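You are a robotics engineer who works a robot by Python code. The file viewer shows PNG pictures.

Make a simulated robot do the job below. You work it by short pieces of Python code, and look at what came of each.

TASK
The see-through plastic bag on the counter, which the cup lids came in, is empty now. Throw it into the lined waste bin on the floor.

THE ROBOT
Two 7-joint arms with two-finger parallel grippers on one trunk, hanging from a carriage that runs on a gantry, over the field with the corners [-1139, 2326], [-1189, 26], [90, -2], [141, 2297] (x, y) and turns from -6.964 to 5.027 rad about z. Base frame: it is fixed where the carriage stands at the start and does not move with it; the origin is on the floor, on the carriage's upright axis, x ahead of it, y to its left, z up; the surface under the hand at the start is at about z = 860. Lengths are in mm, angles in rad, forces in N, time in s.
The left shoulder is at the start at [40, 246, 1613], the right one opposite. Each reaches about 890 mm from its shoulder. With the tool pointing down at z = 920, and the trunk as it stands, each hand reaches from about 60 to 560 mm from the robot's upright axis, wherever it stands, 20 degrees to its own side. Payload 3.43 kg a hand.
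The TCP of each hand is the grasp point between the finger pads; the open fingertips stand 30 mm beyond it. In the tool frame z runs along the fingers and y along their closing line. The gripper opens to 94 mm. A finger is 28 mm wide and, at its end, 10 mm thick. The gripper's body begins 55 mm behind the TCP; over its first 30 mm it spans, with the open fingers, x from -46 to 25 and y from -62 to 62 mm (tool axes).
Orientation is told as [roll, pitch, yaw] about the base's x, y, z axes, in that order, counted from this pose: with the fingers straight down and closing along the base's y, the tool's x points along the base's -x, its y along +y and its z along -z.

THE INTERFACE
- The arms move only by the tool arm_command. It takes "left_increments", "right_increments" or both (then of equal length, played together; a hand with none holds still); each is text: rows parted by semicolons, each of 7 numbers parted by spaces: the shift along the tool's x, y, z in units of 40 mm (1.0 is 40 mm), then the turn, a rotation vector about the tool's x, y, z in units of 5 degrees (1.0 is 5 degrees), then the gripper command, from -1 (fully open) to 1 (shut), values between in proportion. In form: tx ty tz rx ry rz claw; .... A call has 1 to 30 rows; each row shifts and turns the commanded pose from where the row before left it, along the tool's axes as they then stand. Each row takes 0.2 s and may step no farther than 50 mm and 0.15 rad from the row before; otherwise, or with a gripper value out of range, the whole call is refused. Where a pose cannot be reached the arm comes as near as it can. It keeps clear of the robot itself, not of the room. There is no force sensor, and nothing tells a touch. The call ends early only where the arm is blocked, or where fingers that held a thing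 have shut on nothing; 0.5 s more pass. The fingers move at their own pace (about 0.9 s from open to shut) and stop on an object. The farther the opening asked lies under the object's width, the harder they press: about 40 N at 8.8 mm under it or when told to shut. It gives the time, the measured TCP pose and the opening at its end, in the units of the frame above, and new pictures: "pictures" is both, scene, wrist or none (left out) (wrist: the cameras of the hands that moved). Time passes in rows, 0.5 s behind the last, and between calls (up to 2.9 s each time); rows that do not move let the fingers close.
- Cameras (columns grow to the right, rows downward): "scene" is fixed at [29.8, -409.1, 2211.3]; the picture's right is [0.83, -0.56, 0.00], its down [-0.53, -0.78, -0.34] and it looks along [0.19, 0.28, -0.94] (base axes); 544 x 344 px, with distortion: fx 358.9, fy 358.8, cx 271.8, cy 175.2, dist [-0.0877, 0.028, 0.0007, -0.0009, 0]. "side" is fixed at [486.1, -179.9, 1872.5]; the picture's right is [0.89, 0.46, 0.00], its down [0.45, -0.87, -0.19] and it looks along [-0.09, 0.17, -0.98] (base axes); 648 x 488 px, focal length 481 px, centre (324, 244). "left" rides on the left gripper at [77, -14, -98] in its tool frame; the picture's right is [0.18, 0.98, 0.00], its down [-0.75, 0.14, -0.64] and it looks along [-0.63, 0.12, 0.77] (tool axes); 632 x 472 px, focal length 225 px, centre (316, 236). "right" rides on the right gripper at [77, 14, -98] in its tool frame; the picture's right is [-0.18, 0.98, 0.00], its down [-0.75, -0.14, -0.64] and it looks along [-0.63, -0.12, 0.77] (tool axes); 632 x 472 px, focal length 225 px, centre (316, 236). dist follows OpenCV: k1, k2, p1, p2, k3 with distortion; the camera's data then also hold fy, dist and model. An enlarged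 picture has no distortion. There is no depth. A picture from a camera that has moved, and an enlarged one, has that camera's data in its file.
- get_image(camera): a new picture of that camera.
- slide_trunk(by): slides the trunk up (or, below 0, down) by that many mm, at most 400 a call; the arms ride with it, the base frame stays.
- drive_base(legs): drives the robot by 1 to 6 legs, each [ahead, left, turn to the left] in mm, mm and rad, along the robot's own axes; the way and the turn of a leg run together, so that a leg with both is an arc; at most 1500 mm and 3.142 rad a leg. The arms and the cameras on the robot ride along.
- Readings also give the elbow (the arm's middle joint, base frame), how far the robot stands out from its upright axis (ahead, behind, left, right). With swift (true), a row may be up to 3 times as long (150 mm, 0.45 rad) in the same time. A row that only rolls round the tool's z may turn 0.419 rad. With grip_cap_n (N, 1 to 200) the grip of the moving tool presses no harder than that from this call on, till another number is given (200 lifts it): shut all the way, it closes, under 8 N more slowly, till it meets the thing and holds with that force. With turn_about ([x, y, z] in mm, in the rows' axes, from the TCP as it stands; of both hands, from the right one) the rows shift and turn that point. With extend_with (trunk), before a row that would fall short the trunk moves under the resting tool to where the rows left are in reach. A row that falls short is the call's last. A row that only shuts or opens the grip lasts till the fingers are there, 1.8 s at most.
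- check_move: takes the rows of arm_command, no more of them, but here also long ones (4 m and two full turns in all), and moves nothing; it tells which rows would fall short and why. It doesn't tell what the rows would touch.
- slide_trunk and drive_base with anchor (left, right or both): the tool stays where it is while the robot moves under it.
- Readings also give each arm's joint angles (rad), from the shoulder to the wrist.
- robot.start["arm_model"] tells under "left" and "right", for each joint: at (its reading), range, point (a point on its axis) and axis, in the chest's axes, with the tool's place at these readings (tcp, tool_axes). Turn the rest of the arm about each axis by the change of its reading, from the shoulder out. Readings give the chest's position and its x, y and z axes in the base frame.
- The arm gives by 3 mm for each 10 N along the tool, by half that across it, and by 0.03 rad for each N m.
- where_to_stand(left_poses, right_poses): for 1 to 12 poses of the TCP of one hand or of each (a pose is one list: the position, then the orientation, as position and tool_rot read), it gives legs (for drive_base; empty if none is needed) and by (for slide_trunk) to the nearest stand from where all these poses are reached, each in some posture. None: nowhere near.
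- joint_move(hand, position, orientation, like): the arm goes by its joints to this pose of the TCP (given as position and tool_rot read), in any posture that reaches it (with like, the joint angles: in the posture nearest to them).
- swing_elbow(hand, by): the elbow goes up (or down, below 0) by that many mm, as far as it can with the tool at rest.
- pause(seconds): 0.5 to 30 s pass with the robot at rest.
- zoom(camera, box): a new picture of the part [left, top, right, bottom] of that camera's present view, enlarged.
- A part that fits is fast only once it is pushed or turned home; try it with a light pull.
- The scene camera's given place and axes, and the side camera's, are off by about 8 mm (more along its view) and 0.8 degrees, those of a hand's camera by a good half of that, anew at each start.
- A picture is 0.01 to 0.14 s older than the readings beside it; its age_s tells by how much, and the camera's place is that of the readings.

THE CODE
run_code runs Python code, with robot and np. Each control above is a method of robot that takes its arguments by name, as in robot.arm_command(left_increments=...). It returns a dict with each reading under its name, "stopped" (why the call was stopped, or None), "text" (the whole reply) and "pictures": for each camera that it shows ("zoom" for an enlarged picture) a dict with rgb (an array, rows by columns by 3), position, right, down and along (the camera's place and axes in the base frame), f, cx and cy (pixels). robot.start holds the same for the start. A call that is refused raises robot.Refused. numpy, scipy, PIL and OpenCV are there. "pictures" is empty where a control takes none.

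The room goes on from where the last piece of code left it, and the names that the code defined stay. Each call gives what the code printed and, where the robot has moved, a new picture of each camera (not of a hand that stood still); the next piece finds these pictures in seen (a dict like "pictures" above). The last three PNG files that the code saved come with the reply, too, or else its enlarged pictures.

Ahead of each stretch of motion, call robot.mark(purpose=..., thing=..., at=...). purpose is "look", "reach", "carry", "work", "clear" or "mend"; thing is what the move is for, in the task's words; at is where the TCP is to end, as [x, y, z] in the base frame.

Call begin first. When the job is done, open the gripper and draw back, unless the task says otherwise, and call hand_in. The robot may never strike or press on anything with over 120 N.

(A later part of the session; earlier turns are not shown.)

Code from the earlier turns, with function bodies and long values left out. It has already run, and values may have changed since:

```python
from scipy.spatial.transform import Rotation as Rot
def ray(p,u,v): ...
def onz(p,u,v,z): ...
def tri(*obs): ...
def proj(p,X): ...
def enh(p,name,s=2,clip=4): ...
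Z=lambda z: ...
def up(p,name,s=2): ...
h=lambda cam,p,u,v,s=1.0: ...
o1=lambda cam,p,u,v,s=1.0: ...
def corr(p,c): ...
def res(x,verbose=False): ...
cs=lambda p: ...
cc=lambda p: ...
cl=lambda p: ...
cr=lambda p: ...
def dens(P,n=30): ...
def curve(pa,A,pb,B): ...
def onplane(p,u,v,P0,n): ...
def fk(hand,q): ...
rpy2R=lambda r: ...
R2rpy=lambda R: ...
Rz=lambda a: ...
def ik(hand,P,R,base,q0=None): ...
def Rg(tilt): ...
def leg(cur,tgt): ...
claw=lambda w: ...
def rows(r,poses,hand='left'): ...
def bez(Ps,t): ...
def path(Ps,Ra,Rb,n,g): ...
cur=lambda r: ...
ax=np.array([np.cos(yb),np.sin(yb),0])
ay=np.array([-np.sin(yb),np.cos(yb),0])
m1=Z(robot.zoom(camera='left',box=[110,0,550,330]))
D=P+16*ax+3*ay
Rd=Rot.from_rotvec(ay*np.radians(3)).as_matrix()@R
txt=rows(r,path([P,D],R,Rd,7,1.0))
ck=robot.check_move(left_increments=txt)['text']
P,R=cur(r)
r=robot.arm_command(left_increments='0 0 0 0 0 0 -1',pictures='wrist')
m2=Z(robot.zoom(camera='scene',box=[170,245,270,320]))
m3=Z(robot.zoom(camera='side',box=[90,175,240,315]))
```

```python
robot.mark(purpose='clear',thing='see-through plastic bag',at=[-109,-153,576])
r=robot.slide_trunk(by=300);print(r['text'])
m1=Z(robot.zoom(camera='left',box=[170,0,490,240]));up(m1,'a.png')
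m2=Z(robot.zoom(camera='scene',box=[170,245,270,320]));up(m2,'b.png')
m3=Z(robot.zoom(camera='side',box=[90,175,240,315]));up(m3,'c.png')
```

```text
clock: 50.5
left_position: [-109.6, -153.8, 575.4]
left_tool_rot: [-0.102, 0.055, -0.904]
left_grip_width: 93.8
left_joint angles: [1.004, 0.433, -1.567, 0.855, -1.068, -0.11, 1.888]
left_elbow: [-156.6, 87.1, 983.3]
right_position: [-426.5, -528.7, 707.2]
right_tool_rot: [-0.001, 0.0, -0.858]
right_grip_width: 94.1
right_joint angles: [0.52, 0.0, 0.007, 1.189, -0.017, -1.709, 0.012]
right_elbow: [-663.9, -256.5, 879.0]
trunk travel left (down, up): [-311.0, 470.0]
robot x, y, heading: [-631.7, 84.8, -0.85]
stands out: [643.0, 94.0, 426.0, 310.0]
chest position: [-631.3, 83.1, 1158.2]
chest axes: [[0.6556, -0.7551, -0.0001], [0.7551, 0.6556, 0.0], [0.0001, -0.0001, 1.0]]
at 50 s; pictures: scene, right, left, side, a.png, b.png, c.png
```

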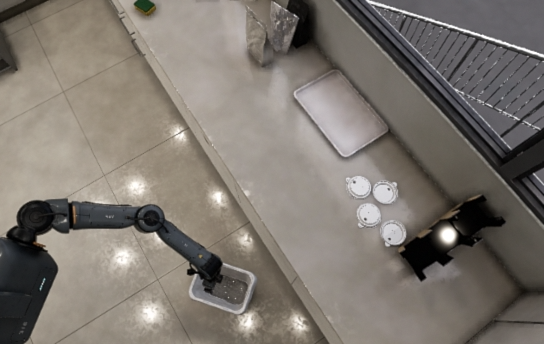

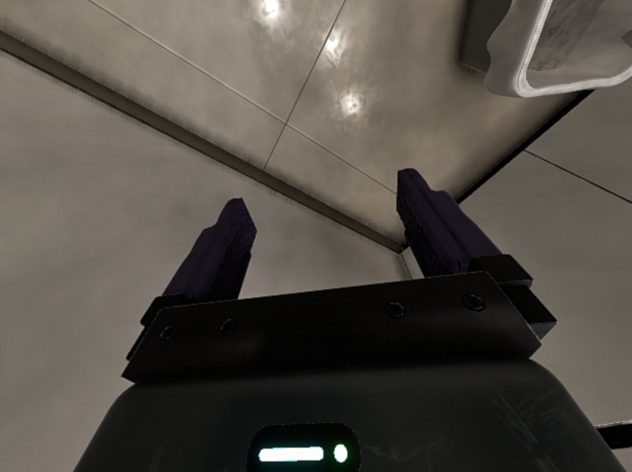

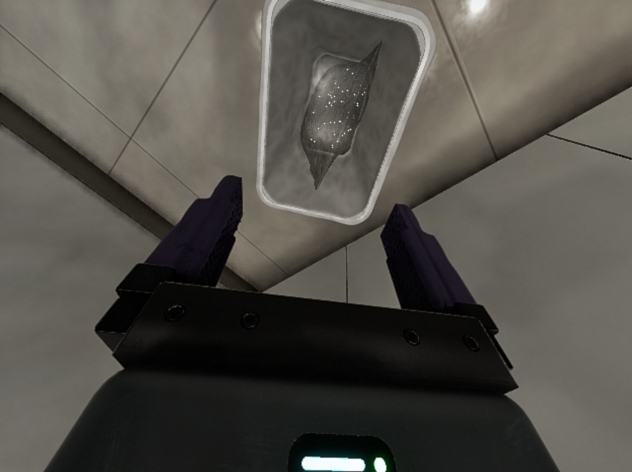

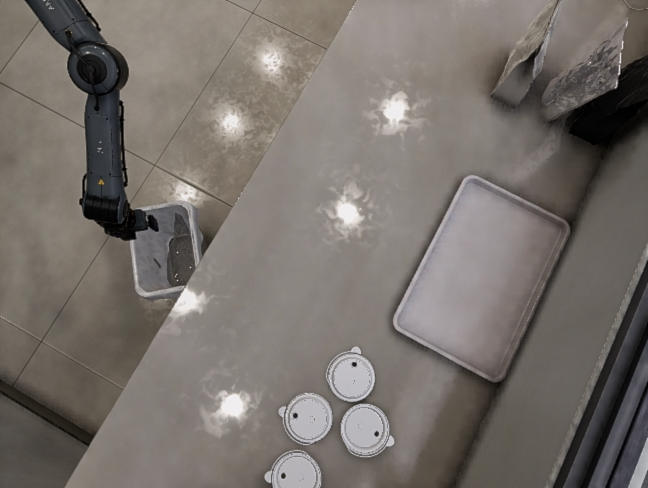

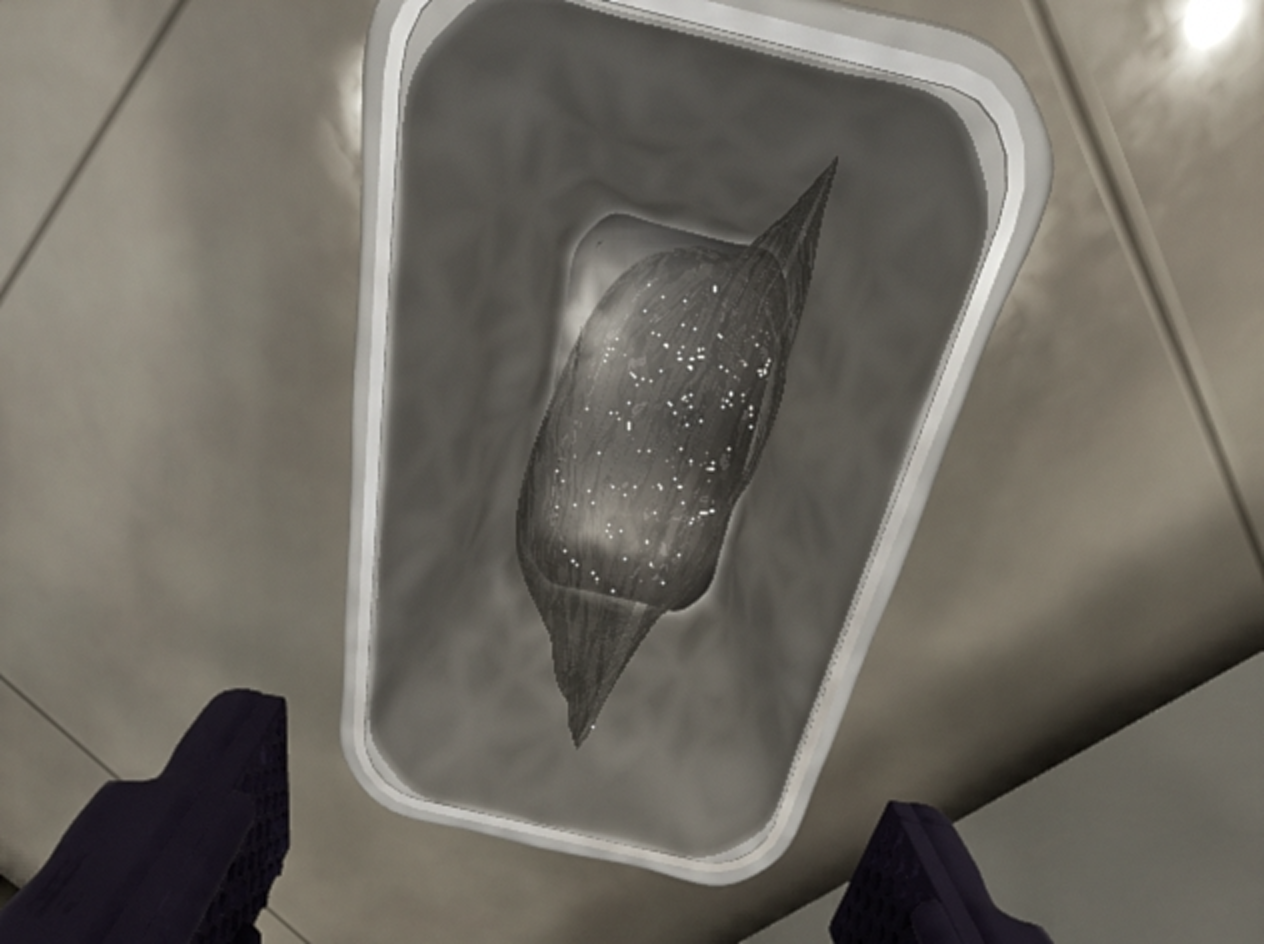

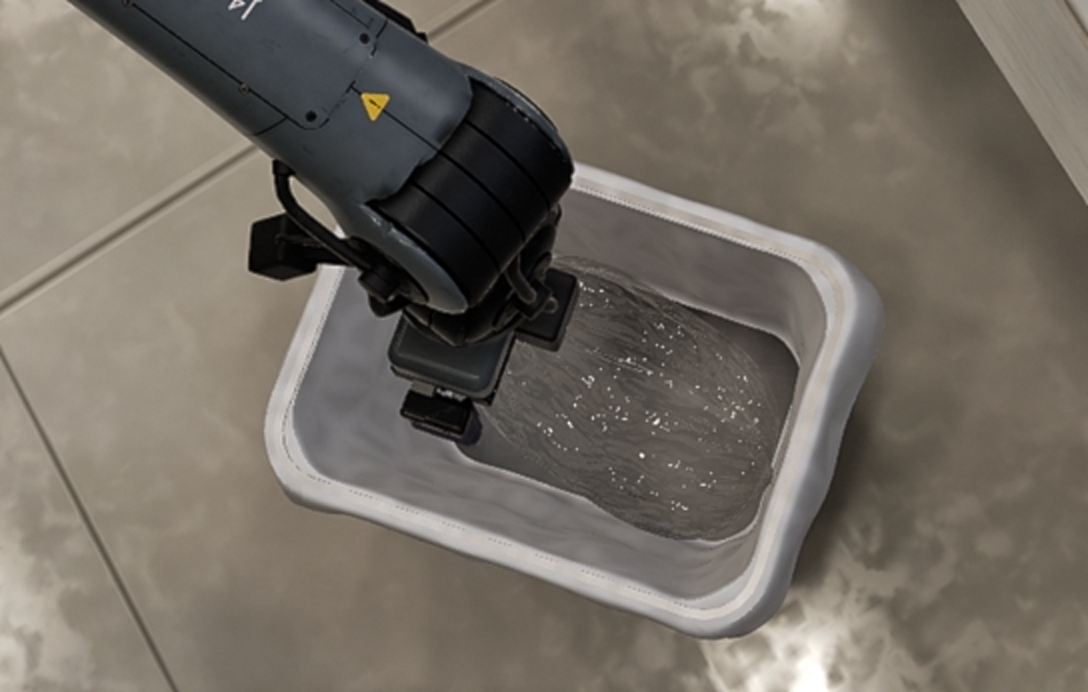

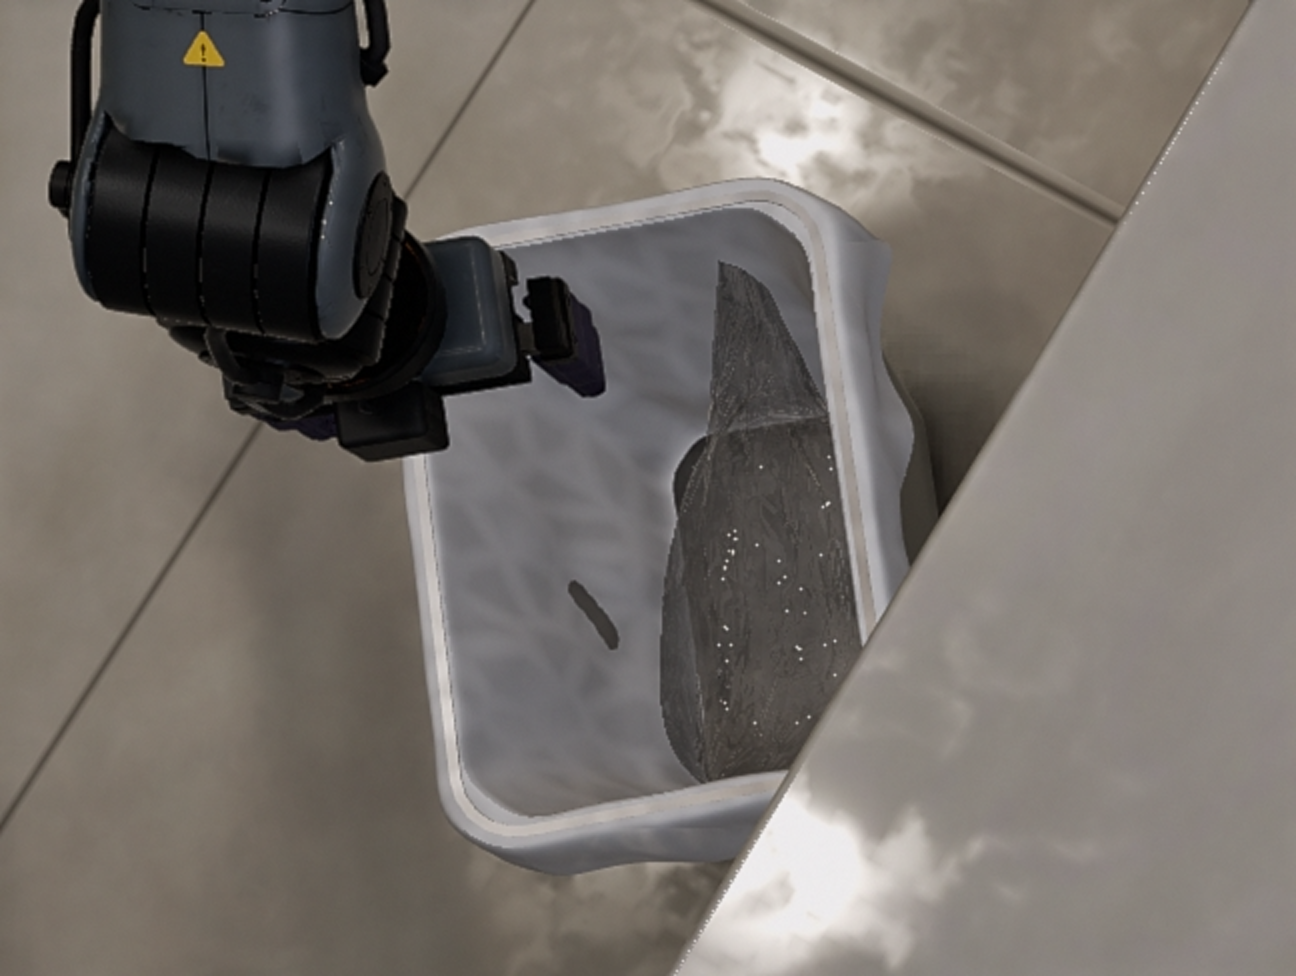

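```python
print('bag top corner',tri((cl(m1),837/2,157/2),(cs(m3),720/2,261/2)))
print('rim',tri((cl(m1),998/2,103/2),(cs(m3),797/2,208/2)),tri((cl(m1),372/2,785/2),(cs(m3),475/2,818/2)))
```

```text
bag top corner (array([-154.3,  -38.6,  280.9]), [0.3, 0.3])
rim (array([-132.4,    2.7,  288.1]), [1.4, 1.4]) (array([-103.9, -322.3,  312.9]), [2.0, 2.0])
at 50 s; pictures: none, as the robot has not moved
```

Request:
hand_in()

```text
Handed in.
```

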